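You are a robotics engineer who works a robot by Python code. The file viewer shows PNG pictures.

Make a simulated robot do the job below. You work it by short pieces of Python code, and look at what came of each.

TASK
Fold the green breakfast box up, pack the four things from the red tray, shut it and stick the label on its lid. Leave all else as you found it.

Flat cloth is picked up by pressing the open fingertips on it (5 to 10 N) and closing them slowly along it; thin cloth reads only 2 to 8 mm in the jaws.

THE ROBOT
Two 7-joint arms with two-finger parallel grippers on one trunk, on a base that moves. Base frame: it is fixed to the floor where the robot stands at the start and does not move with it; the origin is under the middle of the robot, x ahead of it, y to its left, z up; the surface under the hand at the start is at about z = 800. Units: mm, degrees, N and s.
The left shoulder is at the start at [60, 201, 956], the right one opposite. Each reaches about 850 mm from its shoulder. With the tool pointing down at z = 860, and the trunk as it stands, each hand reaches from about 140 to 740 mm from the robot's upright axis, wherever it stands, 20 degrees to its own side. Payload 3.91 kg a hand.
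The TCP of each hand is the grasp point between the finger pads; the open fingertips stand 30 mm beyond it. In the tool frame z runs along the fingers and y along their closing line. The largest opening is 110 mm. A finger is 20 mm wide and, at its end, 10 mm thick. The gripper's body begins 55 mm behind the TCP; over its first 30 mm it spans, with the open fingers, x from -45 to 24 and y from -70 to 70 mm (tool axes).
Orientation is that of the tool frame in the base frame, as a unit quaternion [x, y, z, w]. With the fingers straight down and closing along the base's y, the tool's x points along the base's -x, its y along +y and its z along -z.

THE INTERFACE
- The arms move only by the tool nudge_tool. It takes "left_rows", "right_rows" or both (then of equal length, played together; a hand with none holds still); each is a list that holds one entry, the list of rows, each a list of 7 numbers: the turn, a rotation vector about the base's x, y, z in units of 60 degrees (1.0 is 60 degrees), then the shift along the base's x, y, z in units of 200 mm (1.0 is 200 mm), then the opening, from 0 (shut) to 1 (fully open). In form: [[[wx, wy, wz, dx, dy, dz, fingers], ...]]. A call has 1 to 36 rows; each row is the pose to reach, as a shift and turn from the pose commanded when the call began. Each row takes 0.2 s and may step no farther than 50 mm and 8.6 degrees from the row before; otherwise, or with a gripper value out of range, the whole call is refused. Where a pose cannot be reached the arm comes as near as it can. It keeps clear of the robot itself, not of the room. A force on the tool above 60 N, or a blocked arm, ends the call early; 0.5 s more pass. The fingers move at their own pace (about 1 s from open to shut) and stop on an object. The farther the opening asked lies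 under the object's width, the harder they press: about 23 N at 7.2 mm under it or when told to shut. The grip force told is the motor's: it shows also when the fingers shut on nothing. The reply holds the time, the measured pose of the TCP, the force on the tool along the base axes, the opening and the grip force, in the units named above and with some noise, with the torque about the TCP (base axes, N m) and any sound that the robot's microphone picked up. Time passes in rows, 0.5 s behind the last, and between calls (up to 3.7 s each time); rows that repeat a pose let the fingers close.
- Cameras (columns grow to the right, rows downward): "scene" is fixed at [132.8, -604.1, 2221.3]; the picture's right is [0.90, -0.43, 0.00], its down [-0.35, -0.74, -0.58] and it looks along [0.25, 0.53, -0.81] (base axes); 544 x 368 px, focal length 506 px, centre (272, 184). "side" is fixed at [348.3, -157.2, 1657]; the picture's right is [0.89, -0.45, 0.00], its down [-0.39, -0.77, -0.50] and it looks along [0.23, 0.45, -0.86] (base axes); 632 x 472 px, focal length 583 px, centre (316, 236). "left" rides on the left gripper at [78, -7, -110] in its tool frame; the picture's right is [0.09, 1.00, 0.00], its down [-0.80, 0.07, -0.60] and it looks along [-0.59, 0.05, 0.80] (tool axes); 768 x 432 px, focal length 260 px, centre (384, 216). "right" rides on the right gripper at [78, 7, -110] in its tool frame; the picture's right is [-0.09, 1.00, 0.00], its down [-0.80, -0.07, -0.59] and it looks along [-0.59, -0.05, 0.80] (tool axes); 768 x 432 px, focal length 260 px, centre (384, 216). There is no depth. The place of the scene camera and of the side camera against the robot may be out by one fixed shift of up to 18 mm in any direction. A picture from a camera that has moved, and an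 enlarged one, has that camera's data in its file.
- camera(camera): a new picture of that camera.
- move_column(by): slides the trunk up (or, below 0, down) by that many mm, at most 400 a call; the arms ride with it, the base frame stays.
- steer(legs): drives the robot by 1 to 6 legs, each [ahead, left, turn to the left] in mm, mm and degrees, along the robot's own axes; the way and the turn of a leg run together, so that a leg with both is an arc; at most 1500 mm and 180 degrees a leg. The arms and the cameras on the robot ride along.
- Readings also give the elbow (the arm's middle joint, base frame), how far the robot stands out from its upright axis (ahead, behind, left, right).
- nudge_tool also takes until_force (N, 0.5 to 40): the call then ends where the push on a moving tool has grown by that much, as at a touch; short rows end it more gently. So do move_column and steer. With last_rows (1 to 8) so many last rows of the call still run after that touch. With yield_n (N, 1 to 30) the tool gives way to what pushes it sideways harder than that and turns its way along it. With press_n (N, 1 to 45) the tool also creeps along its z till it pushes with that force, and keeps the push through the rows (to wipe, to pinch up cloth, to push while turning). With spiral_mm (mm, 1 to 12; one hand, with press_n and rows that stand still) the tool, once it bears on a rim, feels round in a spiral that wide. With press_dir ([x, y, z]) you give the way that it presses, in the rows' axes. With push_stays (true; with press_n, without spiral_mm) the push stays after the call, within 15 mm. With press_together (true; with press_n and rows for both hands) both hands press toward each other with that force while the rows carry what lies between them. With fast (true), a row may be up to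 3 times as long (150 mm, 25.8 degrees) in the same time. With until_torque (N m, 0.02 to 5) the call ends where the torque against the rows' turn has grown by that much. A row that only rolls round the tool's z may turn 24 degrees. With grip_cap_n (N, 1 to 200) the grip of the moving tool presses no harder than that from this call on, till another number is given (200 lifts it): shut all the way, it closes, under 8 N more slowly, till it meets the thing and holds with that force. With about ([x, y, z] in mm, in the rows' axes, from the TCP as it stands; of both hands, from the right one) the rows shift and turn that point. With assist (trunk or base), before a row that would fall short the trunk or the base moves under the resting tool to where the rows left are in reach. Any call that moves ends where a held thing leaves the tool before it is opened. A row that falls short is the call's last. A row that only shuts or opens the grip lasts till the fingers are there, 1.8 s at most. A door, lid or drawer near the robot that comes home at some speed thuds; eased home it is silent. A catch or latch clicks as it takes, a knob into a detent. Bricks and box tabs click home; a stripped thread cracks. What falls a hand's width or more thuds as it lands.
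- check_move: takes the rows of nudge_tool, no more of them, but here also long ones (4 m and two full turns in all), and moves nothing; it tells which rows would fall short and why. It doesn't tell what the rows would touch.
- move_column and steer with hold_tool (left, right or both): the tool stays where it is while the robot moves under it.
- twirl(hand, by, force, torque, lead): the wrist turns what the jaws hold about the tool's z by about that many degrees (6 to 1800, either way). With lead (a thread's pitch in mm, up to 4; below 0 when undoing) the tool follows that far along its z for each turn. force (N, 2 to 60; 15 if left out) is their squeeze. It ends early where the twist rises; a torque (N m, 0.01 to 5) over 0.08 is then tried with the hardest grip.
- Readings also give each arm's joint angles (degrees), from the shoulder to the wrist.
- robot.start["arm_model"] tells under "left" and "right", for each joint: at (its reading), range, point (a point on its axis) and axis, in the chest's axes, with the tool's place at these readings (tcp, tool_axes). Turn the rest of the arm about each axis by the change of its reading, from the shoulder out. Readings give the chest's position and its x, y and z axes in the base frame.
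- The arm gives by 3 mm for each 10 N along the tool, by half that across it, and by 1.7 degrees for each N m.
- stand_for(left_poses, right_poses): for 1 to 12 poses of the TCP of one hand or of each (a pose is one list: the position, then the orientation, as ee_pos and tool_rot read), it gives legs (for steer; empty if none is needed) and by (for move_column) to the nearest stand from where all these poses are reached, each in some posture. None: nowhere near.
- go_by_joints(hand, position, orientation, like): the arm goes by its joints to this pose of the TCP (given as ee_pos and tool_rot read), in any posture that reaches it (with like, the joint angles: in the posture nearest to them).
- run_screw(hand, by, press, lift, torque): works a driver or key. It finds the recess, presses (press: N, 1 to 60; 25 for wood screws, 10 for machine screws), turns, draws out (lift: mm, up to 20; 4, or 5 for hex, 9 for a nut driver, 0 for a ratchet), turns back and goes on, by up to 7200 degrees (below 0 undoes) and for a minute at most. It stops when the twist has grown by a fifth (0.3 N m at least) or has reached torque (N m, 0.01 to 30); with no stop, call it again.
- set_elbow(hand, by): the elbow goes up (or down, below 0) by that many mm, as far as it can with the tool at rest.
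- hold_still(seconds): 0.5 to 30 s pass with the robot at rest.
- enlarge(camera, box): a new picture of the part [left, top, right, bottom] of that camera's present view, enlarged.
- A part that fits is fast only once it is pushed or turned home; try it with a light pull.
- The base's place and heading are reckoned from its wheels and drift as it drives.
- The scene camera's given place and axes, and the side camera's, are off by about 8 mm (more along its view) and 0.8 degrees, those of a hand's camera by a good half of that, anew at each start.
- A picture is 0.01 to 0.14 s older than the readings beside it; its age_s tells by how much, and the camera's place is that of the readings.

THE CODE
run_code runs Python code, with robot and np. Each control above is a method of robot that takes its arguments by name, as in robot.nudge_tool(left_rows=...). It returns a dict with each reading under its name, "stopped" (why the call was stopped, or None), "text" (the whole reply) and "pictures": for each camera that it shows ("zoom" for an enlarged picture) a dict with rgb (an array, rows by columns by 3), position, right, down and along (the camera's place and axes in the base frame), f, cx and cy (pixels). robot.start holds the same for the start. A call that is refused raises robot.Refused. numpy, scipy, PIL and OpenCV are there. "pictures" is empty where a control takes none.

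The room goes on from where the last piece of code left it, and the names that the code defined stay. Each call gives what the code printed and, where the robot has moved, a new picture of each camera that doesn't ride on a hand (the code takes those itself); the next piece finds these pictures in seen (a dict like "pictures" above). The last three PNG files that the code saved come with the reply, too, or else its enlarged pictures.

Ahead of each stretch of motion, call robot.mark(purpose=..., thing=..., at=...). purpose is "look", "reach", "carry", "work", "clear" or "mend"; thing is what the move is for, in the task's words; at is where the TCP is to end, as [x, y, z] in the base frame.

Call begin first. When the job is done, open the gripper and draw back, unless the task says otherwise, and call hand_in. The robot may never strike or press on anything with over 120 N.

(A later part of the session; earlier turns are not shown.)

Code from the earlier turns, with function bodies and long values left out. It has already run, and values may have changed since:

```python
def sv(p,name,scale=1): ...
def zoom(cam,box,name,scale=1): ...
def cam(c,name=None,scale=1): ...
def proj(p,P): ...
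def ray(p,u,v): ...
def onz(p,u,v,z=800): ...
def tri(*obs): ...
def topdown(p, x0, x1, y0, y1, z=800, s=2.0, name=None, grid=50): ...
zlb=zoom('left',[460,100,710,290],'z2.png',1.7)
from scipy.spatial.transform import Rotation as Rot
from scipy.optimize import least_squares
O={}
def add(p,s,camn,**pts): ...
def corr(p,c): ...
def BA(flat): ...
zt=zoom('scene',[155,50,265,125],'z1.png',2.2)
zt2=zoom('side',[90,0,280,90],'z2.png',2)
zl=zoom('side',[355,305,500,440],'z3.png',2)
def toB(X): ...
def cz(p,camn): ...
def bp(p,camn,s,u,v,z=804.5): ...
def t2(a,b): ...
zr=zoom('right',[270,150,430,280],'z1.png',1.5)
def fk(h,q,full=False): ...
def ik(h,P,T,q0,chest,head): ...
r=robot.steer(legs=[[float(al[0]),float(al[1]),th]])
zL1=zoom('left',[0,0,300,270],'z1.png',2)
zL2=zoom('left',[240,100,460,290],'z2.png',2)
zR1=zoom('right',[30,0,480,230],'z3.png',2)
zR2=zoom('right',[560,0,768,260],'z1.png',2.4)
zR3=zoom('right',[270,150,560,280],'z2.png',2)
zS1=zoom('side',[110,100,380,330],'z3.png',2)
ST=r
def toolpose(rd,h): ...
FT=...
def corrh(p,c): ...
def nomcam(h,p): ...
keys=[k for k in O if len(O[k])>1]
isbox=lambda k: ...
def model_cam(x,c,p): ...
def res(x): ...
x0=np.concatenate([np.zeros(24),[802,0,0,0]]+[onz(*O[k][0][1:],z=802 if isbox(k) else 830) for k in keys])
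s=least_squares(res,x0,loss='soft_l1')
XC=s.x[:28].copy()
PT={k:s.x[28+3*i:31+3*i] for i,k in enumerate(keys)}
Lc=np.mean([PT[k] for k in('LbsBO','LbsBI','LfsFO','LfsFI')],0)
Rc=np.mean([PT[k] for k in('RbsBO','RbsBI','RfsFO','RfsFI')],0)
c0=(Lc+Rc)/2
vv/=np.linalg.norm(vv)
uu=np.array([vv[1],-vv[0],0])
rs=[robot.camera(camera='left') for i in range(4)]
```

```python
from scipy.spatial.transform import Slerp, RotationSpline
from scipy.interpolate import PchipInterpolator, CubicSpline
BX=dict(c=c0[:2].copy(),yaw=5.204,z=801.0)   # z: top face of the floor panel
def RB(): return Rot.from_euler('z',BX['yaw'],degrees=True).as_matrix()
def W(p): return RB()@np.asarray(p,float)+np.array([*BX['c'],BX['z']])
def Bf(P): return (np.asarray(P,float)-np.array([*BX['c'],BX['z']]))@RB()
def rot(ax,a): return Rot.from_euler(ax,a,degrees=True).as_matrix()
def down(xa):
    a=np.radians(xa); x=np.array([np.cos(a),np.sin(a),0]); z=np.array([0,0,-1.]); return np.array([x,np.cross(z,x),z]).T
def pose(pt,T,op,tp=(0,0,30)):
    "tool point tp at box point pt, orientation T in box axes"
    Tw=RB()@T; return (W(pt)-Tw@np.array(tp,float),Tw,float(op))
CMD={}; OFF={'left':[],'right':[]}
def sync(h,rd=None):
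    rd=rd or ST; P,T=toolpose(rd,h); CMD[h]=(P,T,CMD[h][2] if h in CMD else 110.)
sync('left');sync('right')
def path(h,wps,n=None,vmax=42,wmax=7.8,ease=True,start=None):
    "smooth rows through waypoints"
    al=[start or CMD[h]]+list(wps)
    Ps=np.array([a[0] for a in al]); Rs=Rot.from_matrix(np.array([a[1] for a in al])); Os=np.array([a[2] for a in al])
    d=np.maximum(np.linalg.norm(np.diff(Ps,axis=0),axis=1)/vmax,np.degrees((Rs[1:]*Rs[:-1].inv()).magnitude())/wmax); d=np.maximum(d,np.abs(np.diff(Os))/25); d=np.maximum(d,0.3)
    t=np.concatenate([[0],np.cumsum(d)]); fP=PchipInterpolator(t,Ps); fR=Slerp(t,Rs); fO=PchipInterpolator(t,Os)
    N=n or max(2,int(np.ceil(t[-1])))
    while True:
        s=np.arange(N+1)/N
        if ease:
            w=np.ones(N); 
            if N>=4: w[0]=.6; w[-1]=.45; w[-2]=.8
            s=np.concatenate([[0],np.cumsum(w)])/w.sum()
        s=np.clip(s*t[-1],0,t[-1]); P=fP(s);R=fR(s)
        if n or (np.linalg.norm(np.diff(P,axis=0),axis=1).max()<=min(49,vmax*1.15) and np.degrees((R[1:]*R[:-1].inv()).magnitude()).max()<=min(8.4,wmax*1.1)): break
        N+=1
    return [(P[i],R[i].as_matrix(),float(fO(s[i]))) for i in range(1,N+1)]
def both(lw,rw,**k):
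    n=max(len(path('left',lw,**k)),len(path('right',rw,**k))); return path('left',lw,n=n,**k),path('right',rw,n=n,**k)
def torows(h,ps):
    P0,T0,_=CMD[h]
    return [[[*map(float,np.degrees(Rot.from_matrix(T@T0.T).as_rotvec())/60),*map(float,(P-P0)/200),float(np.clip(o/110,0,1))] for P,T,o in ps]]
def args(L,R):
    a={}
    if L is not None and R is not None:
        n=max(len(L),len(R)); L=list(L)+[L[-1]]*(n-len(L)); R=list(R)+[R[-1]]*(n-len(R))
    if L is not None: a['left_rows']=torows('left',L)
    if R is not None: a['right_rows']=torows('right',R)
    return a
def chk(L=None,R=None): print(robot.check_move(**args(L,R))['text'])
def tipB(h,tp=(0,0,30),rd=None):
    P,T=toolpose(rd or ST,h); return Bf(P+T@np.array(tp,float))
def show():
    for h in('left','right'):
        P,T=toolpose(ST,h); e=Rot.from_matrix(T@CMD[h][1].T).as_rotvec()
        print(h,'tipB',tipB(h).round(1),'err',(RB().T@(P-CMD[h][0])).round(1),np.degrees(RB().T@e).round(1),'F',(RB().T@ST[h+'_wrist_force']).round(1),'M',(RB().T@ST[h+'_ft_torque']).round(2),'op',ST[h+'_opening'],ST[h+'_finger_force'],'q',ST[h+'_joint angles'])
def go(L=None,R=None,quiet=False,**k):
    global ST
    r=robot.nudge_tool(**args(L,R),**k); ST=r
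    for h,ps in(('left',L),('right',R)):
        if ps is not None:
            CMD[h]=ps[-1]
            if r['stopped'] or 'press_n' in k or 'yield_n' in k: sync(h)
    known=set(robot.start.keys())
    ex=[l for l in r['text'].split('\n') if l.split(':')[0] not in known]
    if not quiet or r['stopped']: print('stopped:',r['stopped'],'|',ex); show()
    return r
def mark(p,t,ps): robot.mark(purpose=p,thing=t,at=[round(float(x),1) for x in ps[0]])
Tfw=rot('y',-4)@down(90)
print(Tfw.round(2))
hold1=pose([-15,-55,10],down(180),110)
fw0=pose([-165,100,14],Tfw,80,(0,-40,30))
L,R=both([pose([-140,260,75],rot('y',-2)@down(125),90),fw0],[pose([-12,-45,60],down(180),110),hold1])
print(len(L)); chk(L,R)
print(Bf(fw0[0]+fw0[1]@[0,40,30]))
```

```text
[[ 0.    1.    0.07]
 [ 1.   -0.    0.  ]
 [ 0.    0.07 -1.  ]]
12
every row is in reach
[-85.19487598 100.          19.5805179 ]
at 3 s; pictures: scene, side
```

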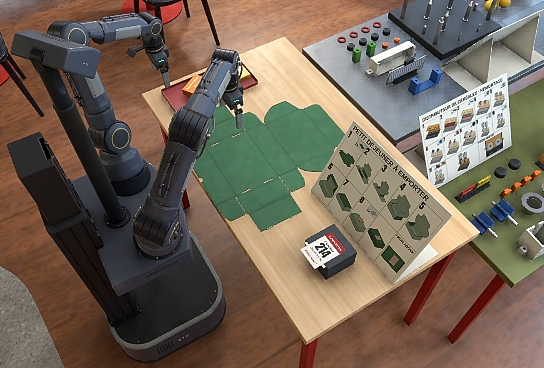

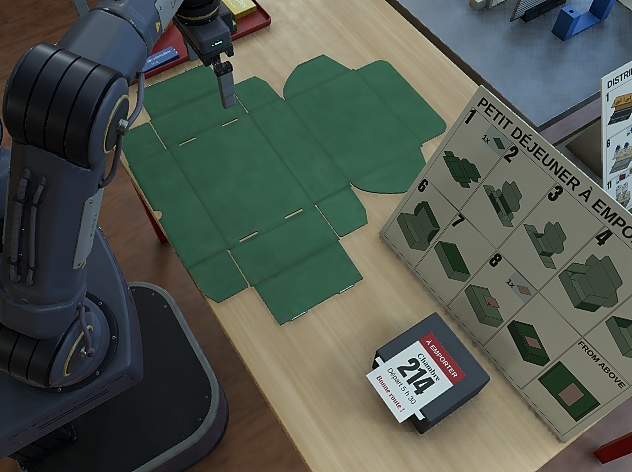

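```python
mark('reach','green breakfast box (front wall and floor)',fw0)
go(L,R)
def still(h,n): return [CMD[h]]*n
mark('work','green breakfast box (hold the floor down)',pose([-15,-55,0],down(180),110))
go(None,still('right',8),press_n=25,push_stays=True)
pl2=cam('left','l.png',1.5); pr2=cam('right','r.png',1.5)
zL3=zoom('left',[250,140,420,260],'z1.png',1.6)
```

```text
stopped: None | ["left joints allow a turn about the tool's z of: [170.0, -300.0]", "right joints allow a turn about the tool's z of: [200.0, -240.0]"]
left tipB [-126.9  100.6   17. ] err [-1.7  0.7  0.2] [-0.1  0.2  0.3] F [-0.1  0.3 -0.8] M [-0.01  0.03  0.02] op 80.0 0.0 q [-9.2, 20.3, 24.1, 129.6, -38.7, 46.7, -27.3]
right tipB [-16.8 -56.6   9.5] err [-1.8 -1.6 -0.5] [0.  0.1 0.1] F [0.2 0.6 0. ] M [-0.   -0.03  0.  ] op 109.9 0.1 q [-24.5, 34.9, -0.9, 105.0, -23.3, 50.8, 40.3]
stopped: None | ['left_mean force: [0.14, 0.14, -0.05]', 'right_mean force: [-0.63, -1.94, 17.59]', 'right_still pressing with: 25', "right joints allow a turn about the tool's z of: [200.0, -240.0]"]
left tipB [-126.5   99.1   18.2] err [-1.3 -0.9  1.4] [-0.1  0.2  0.3] F [ 0.7 -0.3  0.2] M [ 0.    0.03 -0.04] op 80.0 0.1 q [-9.2, 20.5, 24.0, 129.6, -38.8, 46.6, -27.3]
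right tipB [-15.6 -56.4   2.1] err [0. 0. 0.] [0. 0. 0.] F [-2.3 -3.4 25.7] M [-0.1   0.11  0.  ] op 109.9 0.0 q [-24.3, 36.0, -1.2, 105.3, -23.7, 49.3, 40.5]
z1.png (432, 768, 3) {'position': array([331.5, 631.4, 958.4]), 'right': array([0.9811, 0.1816, 0.0669]), 'down': array([ 0.1061, -0.7941,  0.5984]), 'along': array([ 0.1618, -0.58  , -0.7984]), 'f': 935.6, 'cx': 560.4, 'cy': 273.6, 'age_s': 0.032}
at 9 s; pictures: scene, side, l.png, r.png, z1.png
```

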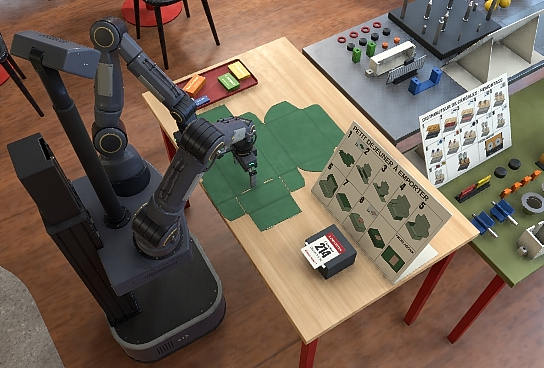

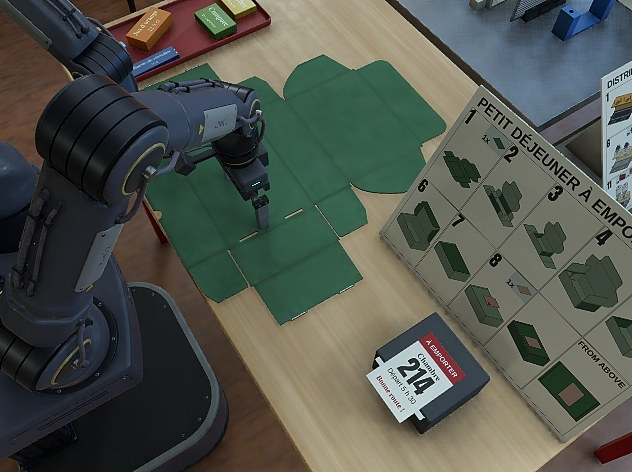

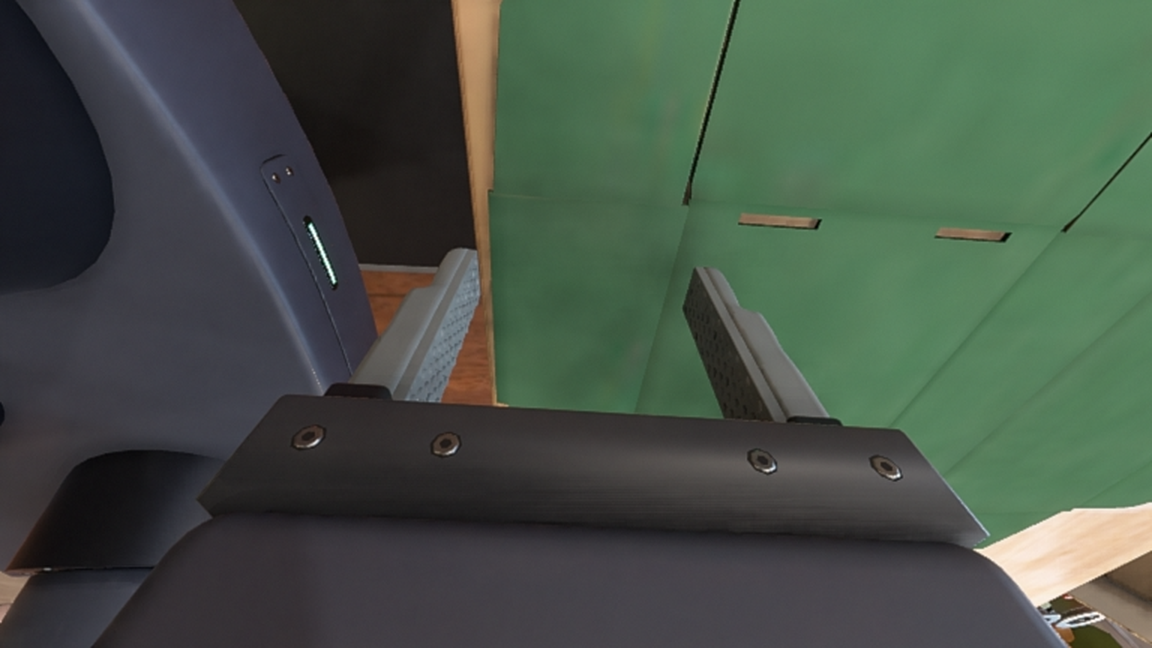

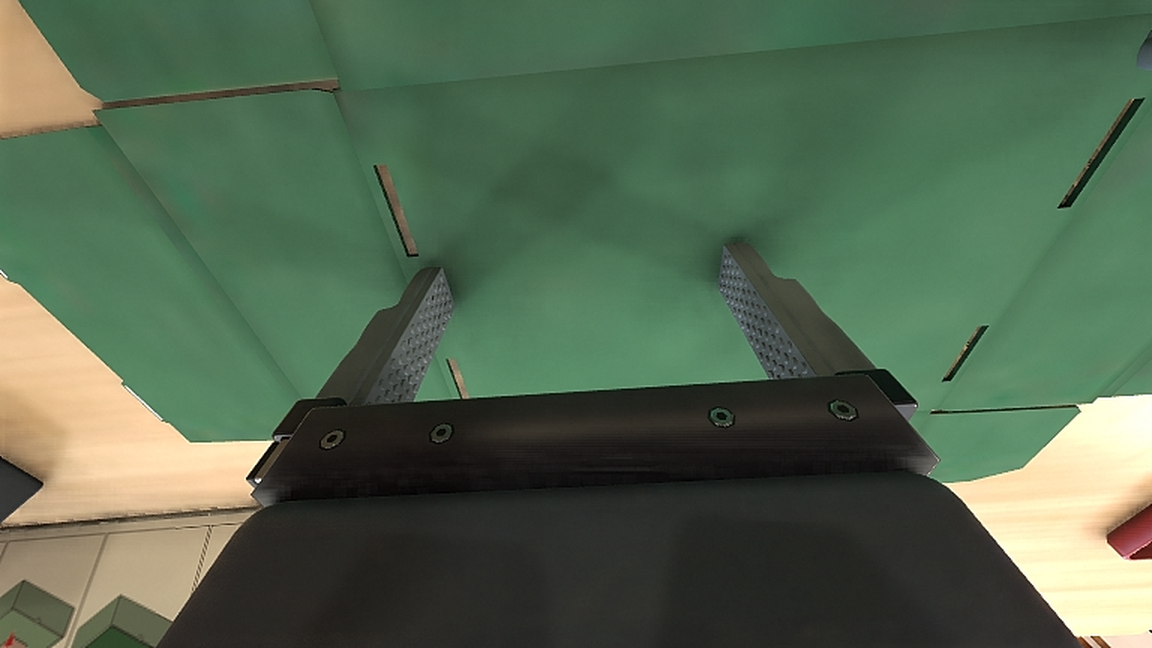

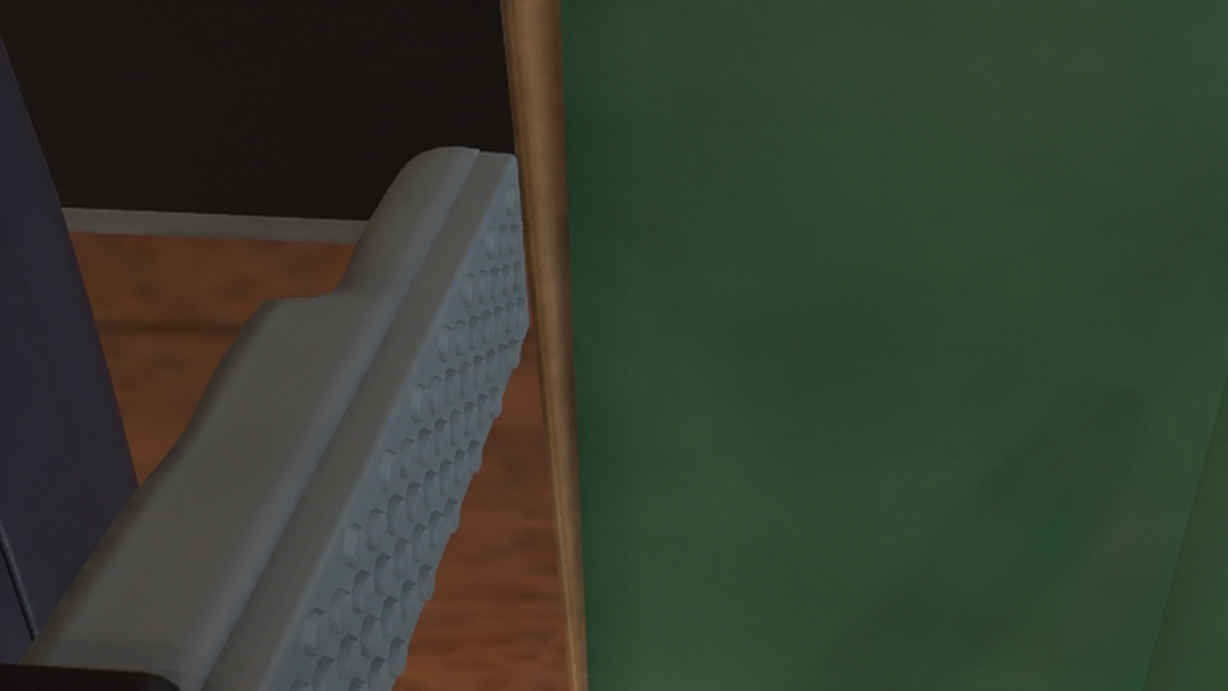

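```python
def K(p,c): return model_cam(XC,c,p)
def camtool(p,h):
    "tool pose implied by a hand picture's given camera data"
    q=NOM[h]; A=np.array([p['right'],p['down'],p['along']],float).T; T=A@np.linalg.inv(q['A']); U,_,V=np.linalg.svd(T); T=U@V
    return np.asarray(p['position'])-T@q['p'],T
NOM={}
for h,sg in(('left',-1),('right',1)):
    al=np.array([-0.5921,-0.0531*sg,0.8041]); ri=np.array([-0.0893*sg,0.996,0]); dn=np.cross(al,ri)
    NOM[h]=dict(A=np.array([ri,dn,al]).T,p=np.array([78,7.*sg,-110]))
for h,p in(('left',pl2),('right',pr2)):
    P,T=camtool(p,h); P2,T2=toolpose(ST,h); print(h,(P-P2).round(1),np.degrees(Rot.from_matrix(T@T2.T).as_rotvec()).round(2),'camtip',Bf(P+T@[0,0,30]).round(1),'cmd',Bf(CMD[h][0]+CMD[h][1]@[0,0,30]).round(1))
def pnp(p,h,obs,s=1):
    "obs: list of (box point,(u,v)); gives the tool pose in box axes"
    q=K(p,h); X=np.array([W(o[0]) for o in obs]); U=np.array([o[1] for o in obs])/s
    f=lambda c:np.concatenate([(proj(corr(q,c),X)-U).ravel()/0.6,c[:3]/5,c[3:]/0.25])
    r=least_squares(f,np.zeros(6)); P,T=camtool(p,h); R=Rot.from_rotvec(np.radians(r.x[3:])).as_matrix()
    P=q['position']+r.x[:3]+R@(P-q['position']); T=R@T
    print('pnp shift',(RB().T@r.x[:3]).round(1),r.x[3:].round(2),'rms',np.sqrt(np.mean(r.fun[:-6]**2)).round(2)*.6,'tip',Bf(P+T@[0,0,30]).round(1))
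    return corr(q,r.x),P,T
zL4=zoom('left',[310,100,700,180],'z1.png',2)
for X in [(-62,119.5,0),(-62,123.8,0),(-27.1,123.8,0),(-27.1,119.5,0),(27.1,119.5,0),(62,123.8,0),(-161.7,125.3,0)]: print(X,(proj(K(zL4,'left'),W(X))*2).round(0))
```

```text
left [-1.4  0.6  0.1] [ 0.07 -0.04 -0.16] camtip [-127.8   99.8   18.2] cmd [-125.1  100.    16.8]
right [0.1 0.7 0.8] [-0.   -0.05  0.09] camtip [-15.4 -55.7   2.9] cmd [-15.6 -56.4   2.1]
z1.png (432, 768, 3) {'position': array([331.5, 631.4, 958.4]), 'right': array([0.9811, 0.1816, 0.0669]), 'down': array([ 0.1061, -0.7941,  0.5984]), 'along': array([ 0.1618, -0.58  , -0.7984]), 'f': 511.8, 'cx': 145.7, 'cy': 365.7, 'age_s': 0.032}
(-62, 119.5, 0) [738. 468.]
(-62, 123.8, 0) [748. 441.]
(-27.1, 123.8, 0) [959. 456.]
(-27.1, 119.5, 0) [946. 482.]
(27.1, 119.5, 0) [1251.  503.]
(62, 123.8, 0) [1456.  492.]
(-161.7, 125.3, 0) [ 89. 384.]
at 9 s; pictures: z1.png
```

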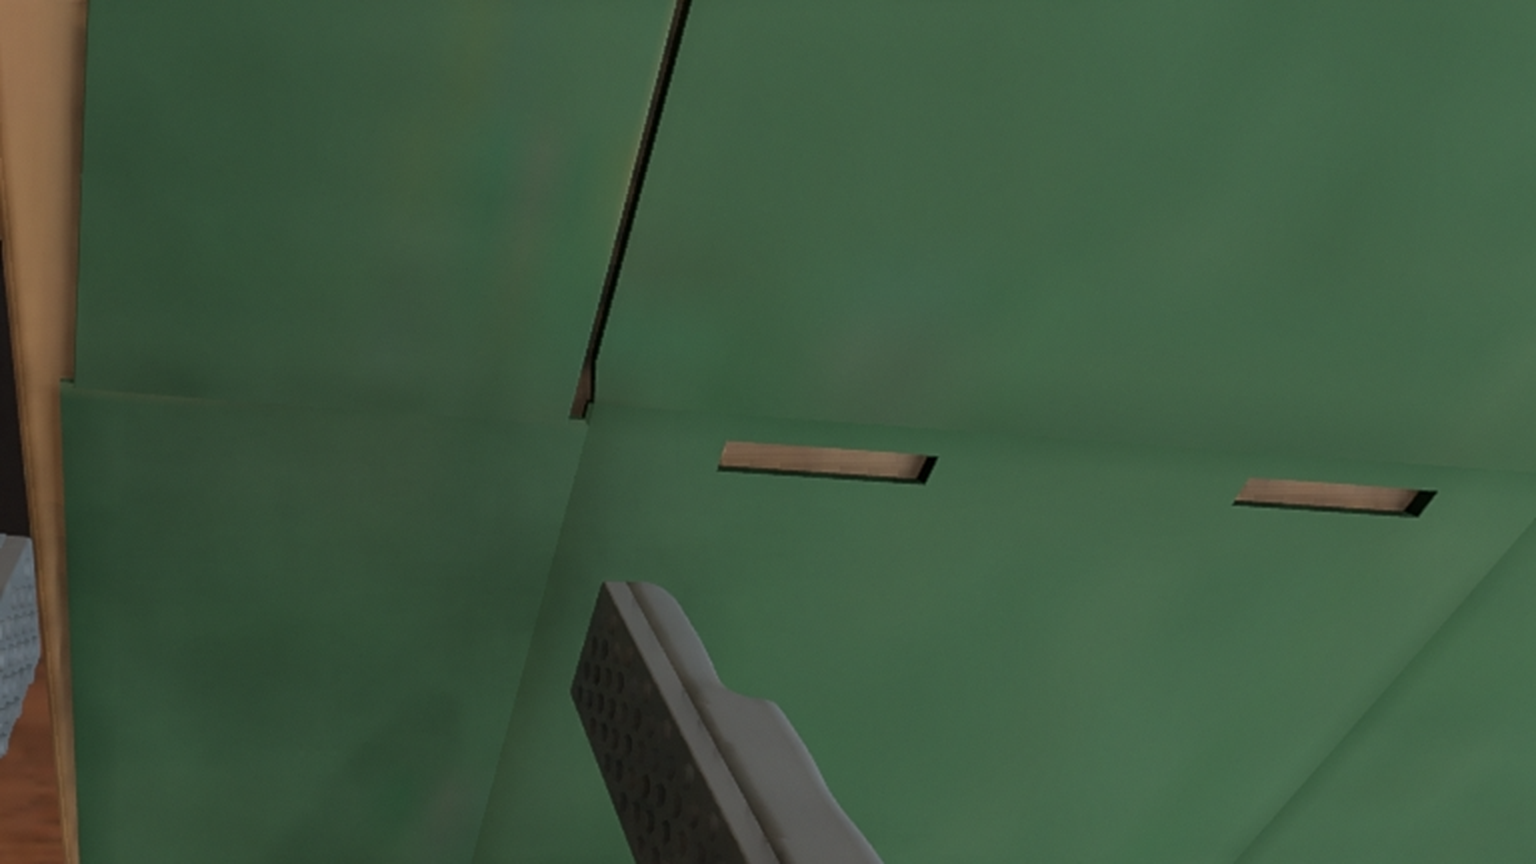

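```python
q,P,T=pnp(zL4,'left',[((-62,119.5,0),(717,471)),((-62,123.8,0),(726,442)),((-27.1,123.8,0),(938,457)),((-27.1,119.5,0),(925,484)),((27.1,119.5,0),(1231,505)),((27.1,123.8,0),(1248,478)),((62,123.8,0),(1437,491)),((62,119.5,0),(1419,517)),((-161.7,125.3,0),(61,381))],2)
print('pad',Bf(P+T@[0,-40,30]).round(1))
def reuse(q,p,pz):
    o=dict(q); o.update(f=pz['f'],cx=pz['cx'],cy=pz['cy'],rgb=pz['rgb']); return o
q3=reuse(q,None,zL3)
for n,u,v,zz in [('card',563,0,0),('card',575,330,0),('card',588,690,0),('table',500,0,-2),('table',529,320,-2),('table',570,690,-2)]: print(n,Bf(onz(q3,u/1.6,v/1.6,BX['z']+zz)).round(1))
for X in [(10,-40,30),(-10,-40,30)]: print(X,proj(q3,P+T@np.array(X))*1.6)
for X in [(10,40,30),(-10,40,30)]: print(X,proj(q,P+T@np.array(X))*2)
# thickness from slot wall
for t in(1.5,2,2.5,3): print(t,proj(q,W((62,121.6,-t)))*2,proj(q,W((62,121.6,0)))*2)
print(ST['robot x, y, heading'],ST['chest position'],ST['chest axes'])
```

```text
pnp shift [ 3.6 -0.2 -0.7] [ 0.06 -0.06  0.09] rms 0.522 tip [-124.    99.8   17.5]
pad [-163.9   99.7   14.7]
card [-161.6  118.2    0. ]
card [-161.7   79.4    0. ]
card [-161.8   20.9    0. ]
table [-168.1  117.    -2. ]
table [-167.1   79.2   -2. ]
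table [-164.5   18.7   -2. ]
(10, -40, 30) [523.70569592 141.81387309]
(-10, -40, 30) [534.72706736 321.20582056]
(10, 40, 30) [602.68988859 576.98481179]
(-10, 40, 30) [567.82577638 693.07806556]
1.5 [1418.80814156  501.59761582] [1427.3299395   505.30720337]
2 [1415.994037    500.37261995] [1427.3299395   505.30720337]
2.5 [1413.19302574  499.15332367] [1427.3299395   505.30720337]
3 [1410.4050166   497.93968729] [1427.3299395   505.30720337]
[58.5, 435.4, 5.1] [53.4, 435.9, 956.7] [[0.9958, 0.0915, -0.0003], [-0.0915, 0.9958, -0.0001], [0.0003, 0.0002, 1.0]]
at 9 s; pictures: none, as the robot has not moved
```

```python
CMD['left']=(P,CMD['left'][1],80.)
def fw(u,z,T=Tfw,op=80,v=100): return pose([u,v,z],T,op,(0,-op/2,30))
L=[fw(-163.7,7),fw(-163.5,1),fw(-163.5,-1.6),fw(-163.3,-2.4),fw(-162,-2.4),fw(-160.8,-2.3),fw(-160.2,-2.3),fw(-160.2,-2.3),fw(-160.2,-2.3)]
mark('reach','green breakfast box (front wall edge)',L[-1])
go(L)
pl2=cam('left','l.png',1.5)
zL3=zoom('left',[250,140,420,260],'z1.png',1.6)
```

```text
stopped: None | ['left_mean force: [-5.13, 0.16, 6.54]', 'right_mean force: [-0.23, -2.75, 24.46]', 'right_still pressing with: 25', "left joints allow a turn about the tool's z of: [170.0, -300.0]"]
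left tipB [-125.8   99.4    0.8] err [-5.  -0.6  0.4] [0.  0.9 0.1] F [-5.  -0.1  6.5] M [-0.01  0.44 -0.02] op 81.0 2.2 q [-9.3, 23.5, 22.4, 129.9, -41.3, 44.4, -25.7]
right tipB [-15.6 -56.4   2.1] err [0. 0. 0.] [-0.   0.   0.1] F [-0.3 -2.9 23.7] M [-0.02  0.09  0.03] op 109.9 0.1 q [-24.3, 36.0, -1.2, 105.2, -23.7, 49.3, 40.5]
z1.png (432, 768, 3) {'position': array([334.7, 630.9, 942.6]), 'right': array([0.9818, 0.1825, 0.053 ]), 'down': array([ 0.1151, -0.7932,  0.598 ]), 'along': array([ 0.1511, -0.5811, -0.7997]), 'f': 935.6, 'cx': 560.4, 'cy': 273.6, 'age_s': 0.032}
at 11 s; pictures: scene, side, l.png, z1.png
```

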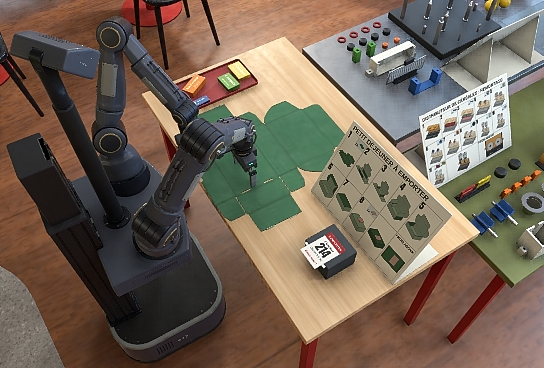

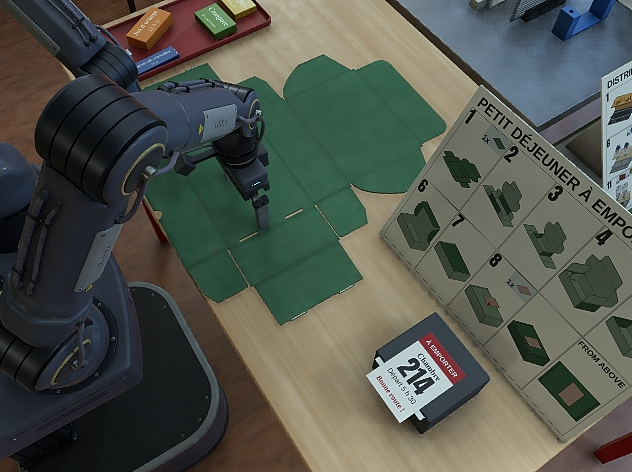

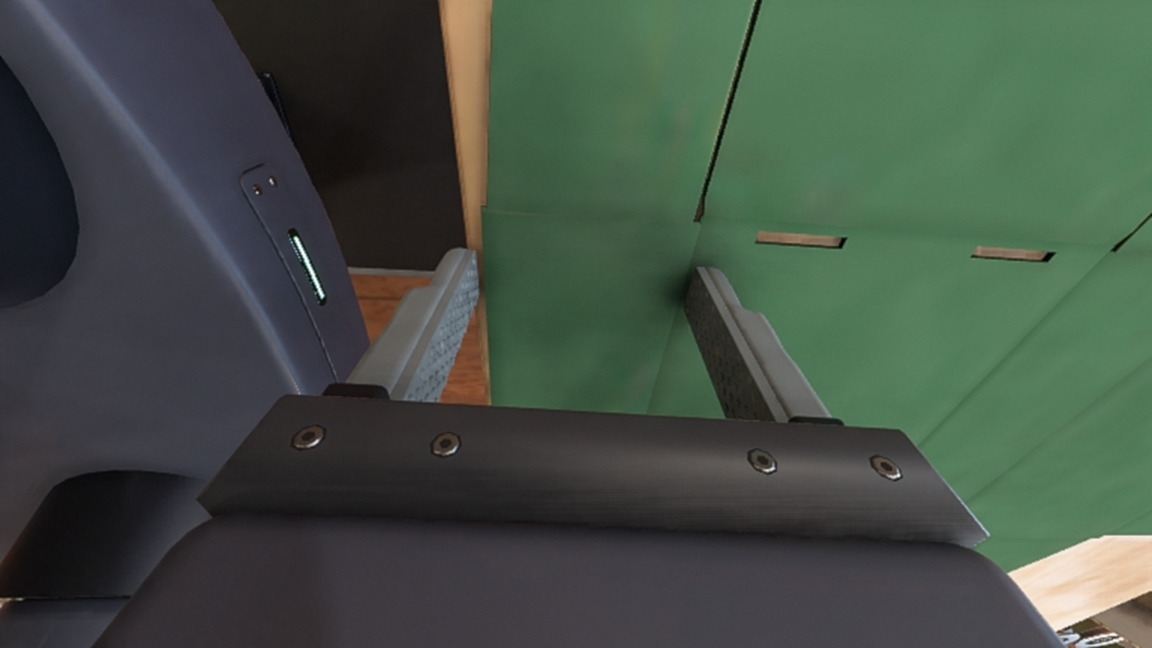

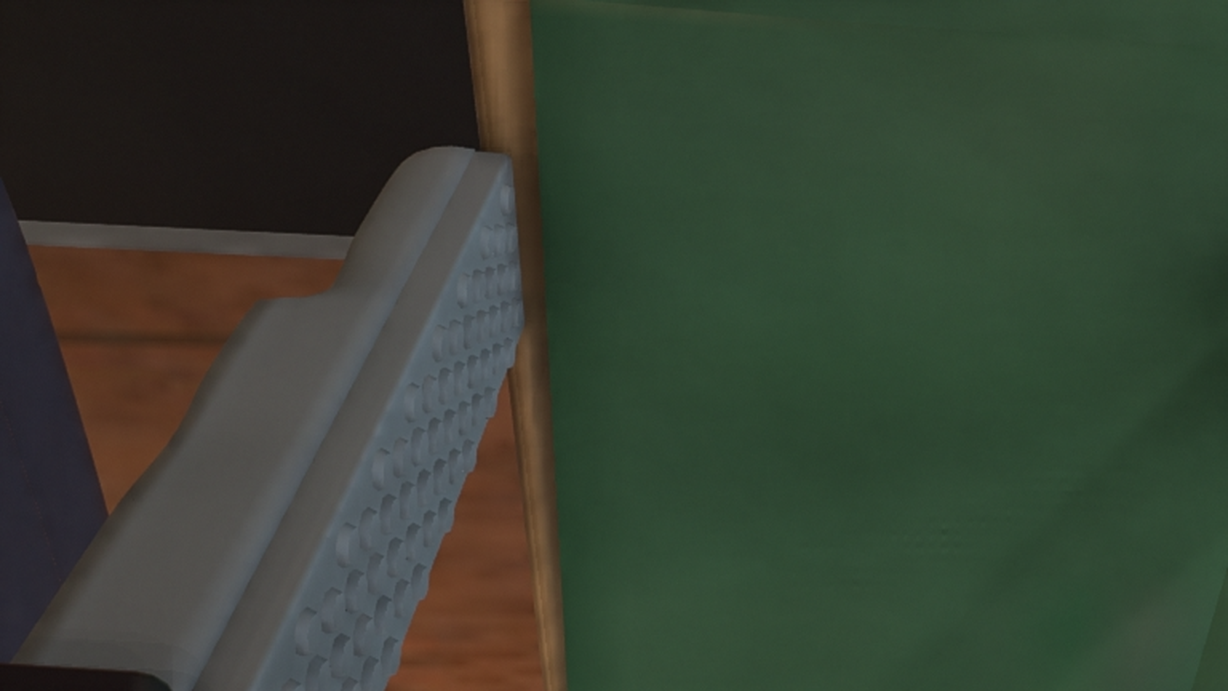

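```python
L=[fw(-160,-1.0),fw(-159,-0.2),fw(-158,0),fw(-158,0),fw(-158,0),fw(-158,0)]
go(L)
zL3=zoom('left',[250,140,420,260],'z1.png',1.6)
P,T=camtool(zL3,'left'); print(Bf(P+T@[0,-40.5,30])+[3.6,-.2,-.7])
```

```text
stopped: None | ['left_mean force: [-4.38, -0.58, -0.7]', 'right_mean force: [-0.84, -2.61, 23.91]', 'right_still pressing with: 25', "left joints allow a turn about the tool's z of: [170.0, -300.0]"]
left tipB [-122.8   99.1    3.7] err [-4.5 -0.9  0.9] [-0.   0.4  0.3] F [-5.  -0.9 -0.2] M [ 0.    0.13 -0.01] op 81.0 2.1 q [-9.3, 23.4, 22.2, 129.8, -41.7, 44.3, -25.6]
right tipB [-15.5 -56.4   2.1] err [ 0.1 -0.   0. ] [0. 0. 0.] F [-1.2 -1.2 23.7] M [-0.07  0.11 -0.01] op 109.9 0.1 q [-24.3, 36.0, -1.2, 105.3, -23.7, 49.3, 40.5]
z1.png (432, 768, 3) {'position': array([336.4, 631.8, 943. ]), 'right': array([0.9817, 0.1804, 0.0604]), 'down': array([ 0.1093, -0.7944,  0.5975]), 'along': array([ 0.1558, -0.58  , -0.7996]), 'f': 935.6, 'cx': 560.4, 'cy': 273.6, 'age_s': 0.033}
[-160.75159601   99.64382357   -0.4963731 ]
at 12 s; pictures: scene, side, z1.png
```

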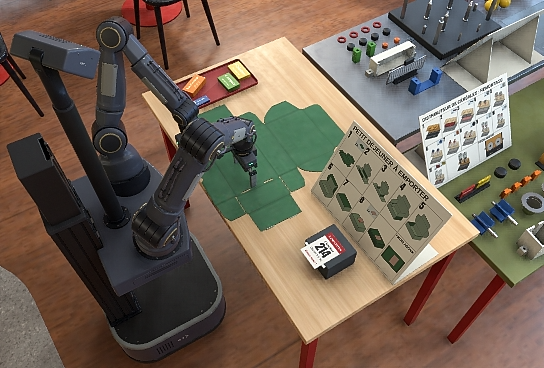

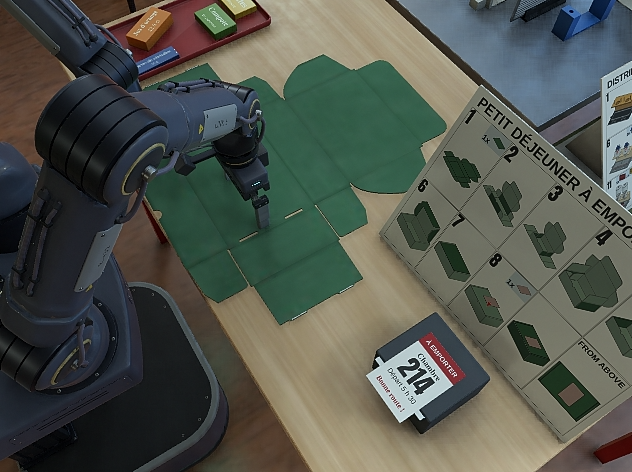

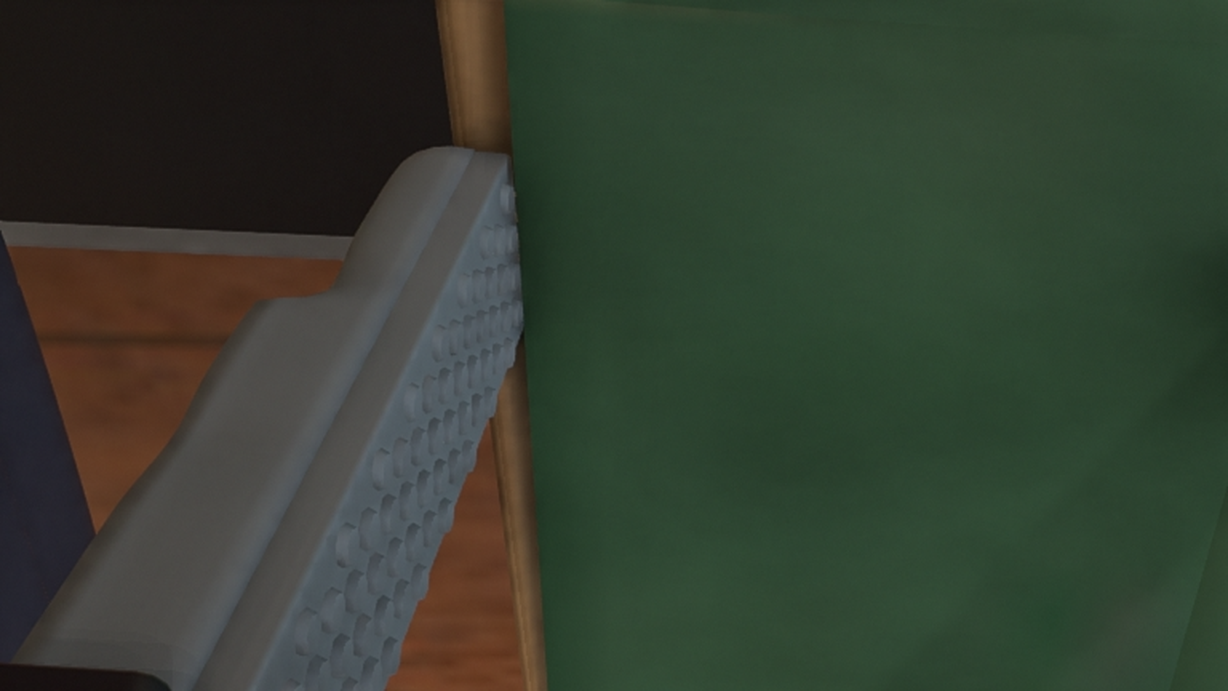

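```python
def arcfw(th,r): a=np.radians(th); return fw(-84-r*np.cos(a),r*np.sin(a))
L=[arcfw(t,74+min(t,50)/50*0.8) for t in (2,5,9,14,20,26,32,38,44,50,50,50)]
mark('work','green breakfast box (fold the front wall up)',L[-1])
go(L)
pl2=cam('left','l.png',1.5); pr2=cam('right','r.png',1.5)
```

```text
stopped: None | ['left_mean force: [0.03, -0.37, 0.63]', 'right_mean force: [-1.41, -2.36, 23.86]', 'right_still pressing with: 25', "left joints allow a turn about the tool's z of: [170.0, -220.0]"]
left tipB [-94.3  99.1  59.7] err [-2.  -0.8 -0.4] [-0.1  0.2  0.3] F [-0.1  0.  -0.3] M [-0.01  0.01  0.02] op 80.0 0.1 q [-7.4, 18.2, 25.7, 121.0, -33.1, 55.3, -35.8]
right tipB [-15.4 -56.3   2.1] err [0.2 0.1 0. ] [0. 0. 0.] F [-0.5 -2.9 23.9] M [-0.04  0.09 -0.02] op 109.9 0.1 q [-24.4, 36.0, -1.2, 105.3, -23.7, 49.3, 40.6]
at 15 s; pictures: scene, side, l.png, r.png
```

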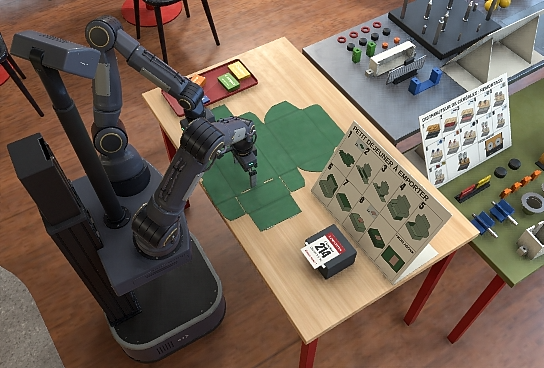

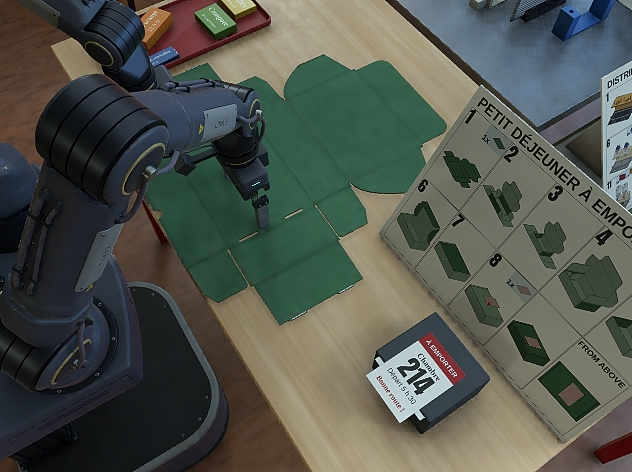

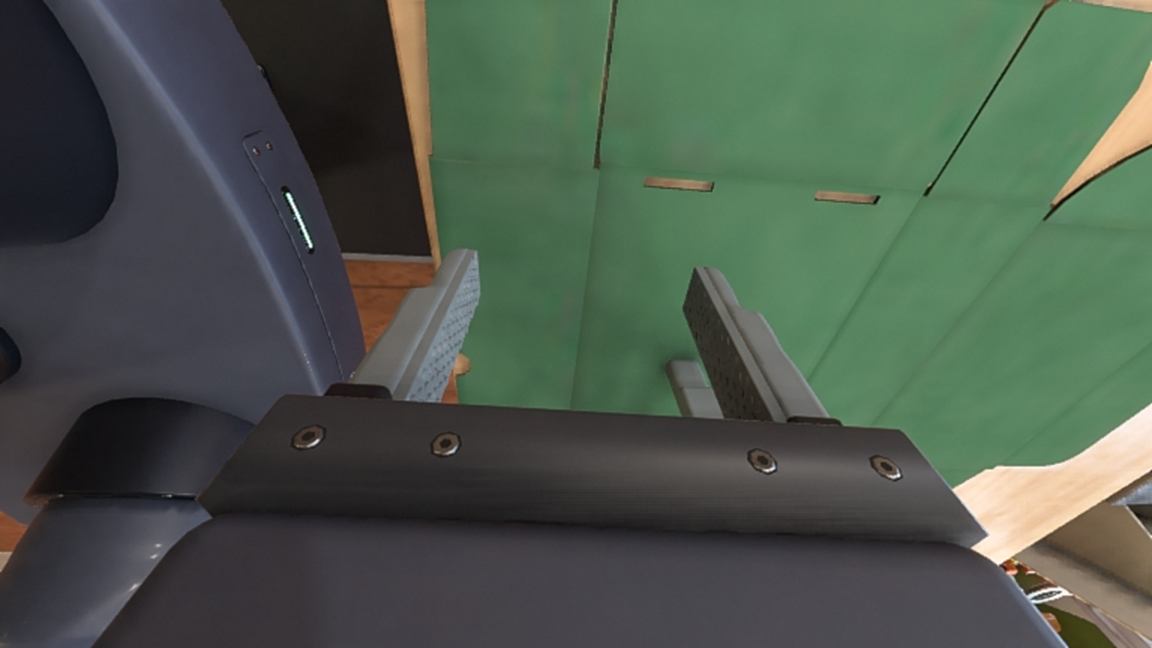

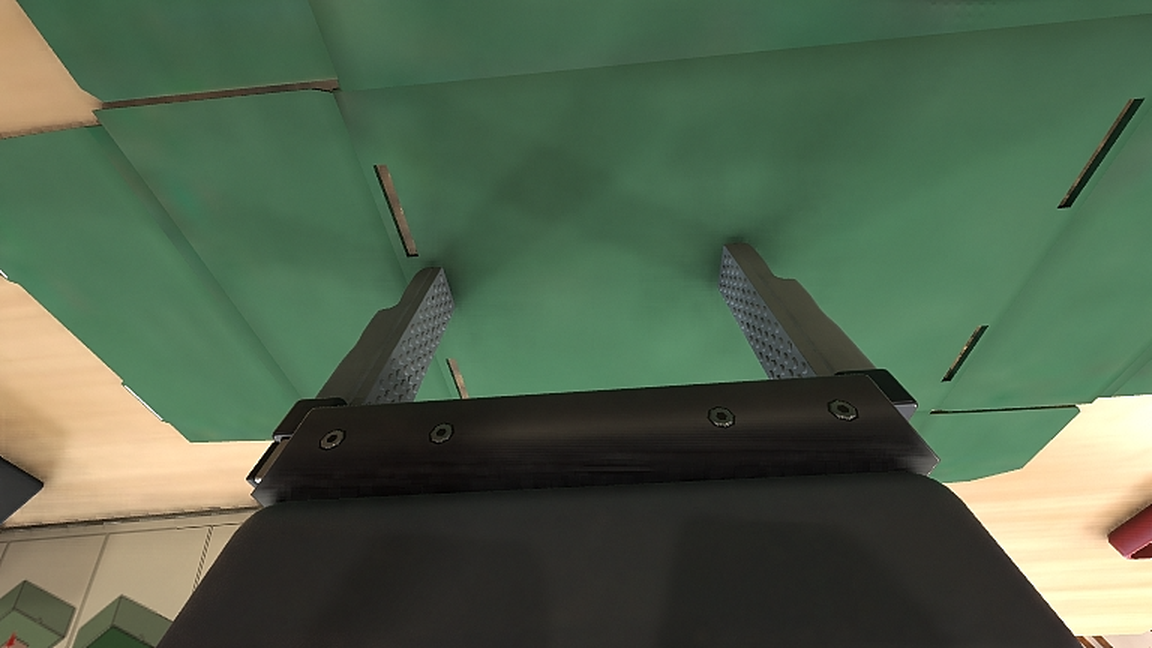

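```python
zL5=zoom('left',[260,0,700,180],'z1.png',2)
for X in [(-62,119.5,0),(-62,123.8,0),(-27.1,123.8,0),(-27.1,119.5,0),(27.1,119.5,0),(62,123.8,0),(-161.7,125.3,0)]: print(X,(proj(K(zL5,'left'),W(np.array(X)+[-3.6,.2,.7]))*2).round(0))
z=zoom('side',[170,240,260,310],'z2.png',1.6)
```

```text
z1.png (432, 768, 3) {'position': array([363.9, 633.3, 999.4]), 'right': array([0.9811, 0.1821, 0.066 ]), 'down': array([ 0.107 , -0.7938,  0.5987]), 'along': array([ 0.1614, -0.5804, -0.7983]), 'f': 453.6, 'cx': 216.4, 'cy': 377.0, 'age_s': 0.034}
(-62, 119.5, 0) [586. 428.]
(-62, 123.8, 0) [590. 406.]
(-27.1, 123.8, 0) [754. 420.]
(-27.1, 119.5, 0) [748. 440.]
(27.1, 119.5, 0) [987. 459.]
(62, 123.8, 0) [1145.  451.]
(-161.7, 125.3, 0) [ 84. 357.]
z2.png (472, 632, 3) {'position': array([ 348.3, -157.2, 1657. ]), 'right': array([ 0.8918, -0.4524,  0.    ]), 'down': array([-0.391 , -0.7708, -0.503 ]), 'along': array([ 0.2275,  0.4486, -0.8643]), 'f': 3930.9, 'cx': 997.0, 'cy': -27.0, 'age_s': 0.109}
at 15 s; pictures: z1.png, z2.png
```

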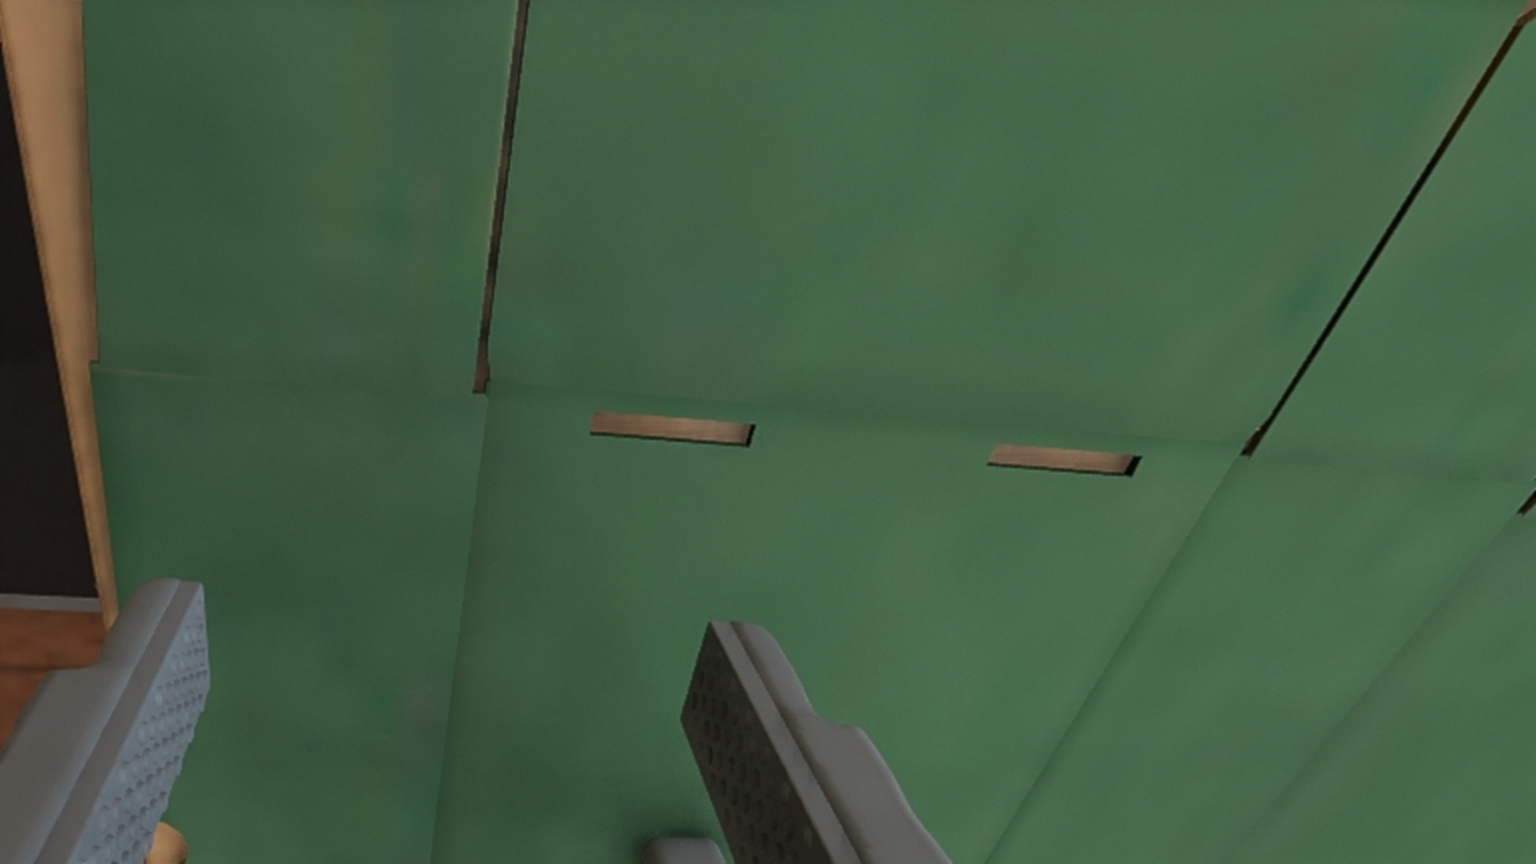

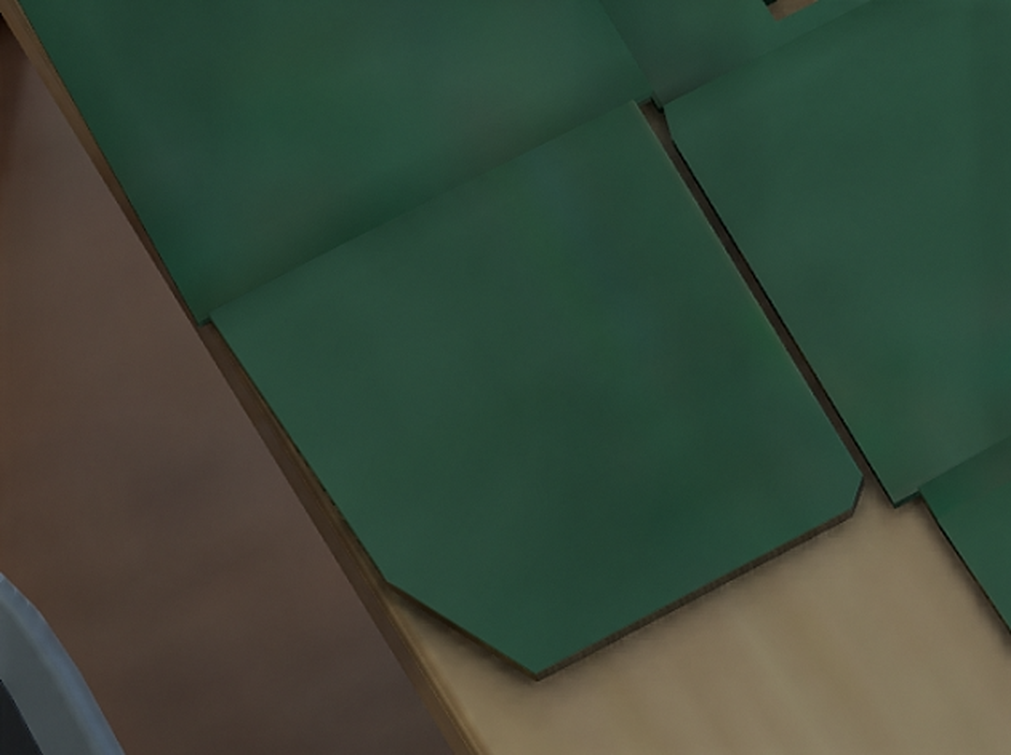

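```python
def drive(legs,**k):
    global ST
    a=np.array(ST['robot x, y, heading']); old={h:toolpose(ST,h) for h in CMD}
    r=robot.steer(legs=legs,**k); ST=r
    known=set(robot.start.keys()); print('stopped',r['stopped'],[l for l in r['text'].split('\n') if l.split(':')[0] not in known],r['robot x, y, heading'])
    return a,np.array(r['robot x, y, heading'])
pr_before=pr2
robot.mark(purpose='work',thing='green breakfast box (slide it over the table edge)',at=[round(float(x)) for x in CMD['right'][0]-112*uu])
a,b=drive([[-112,-17,1.8]])
for h in CMD: sync(h)
show()
pl2=cam('left','l.png',1.5); pr2=cam('right','r.png',1.5)
```

```text
stopped None [] [-56.7, 406.9, 6.9]
left tipB [-211.5   93.1   59.5] err [0. 0. 0.] [0. 0. 0.] F [ 0.4 -0.1 -0.2] M [0.   0.   0.03] op 80.0 0.1 q [-7.4, 18.2, 25.7, 121.0, -33.1, 55.3, -35.8]
right tipB [-128.1  -60.7    1.2] err [0. 0. 0.] [0. 0. 0.] F [-2.8 -2.2 24. ] M [-0.05  0.13  0.05] op 109.9 0.1 q [-24.4, 36.1, -1.2, 105.2, -23.6, 49.3, 40.5]
at 16 s; pictures: scene, side, l.png, r.png
```

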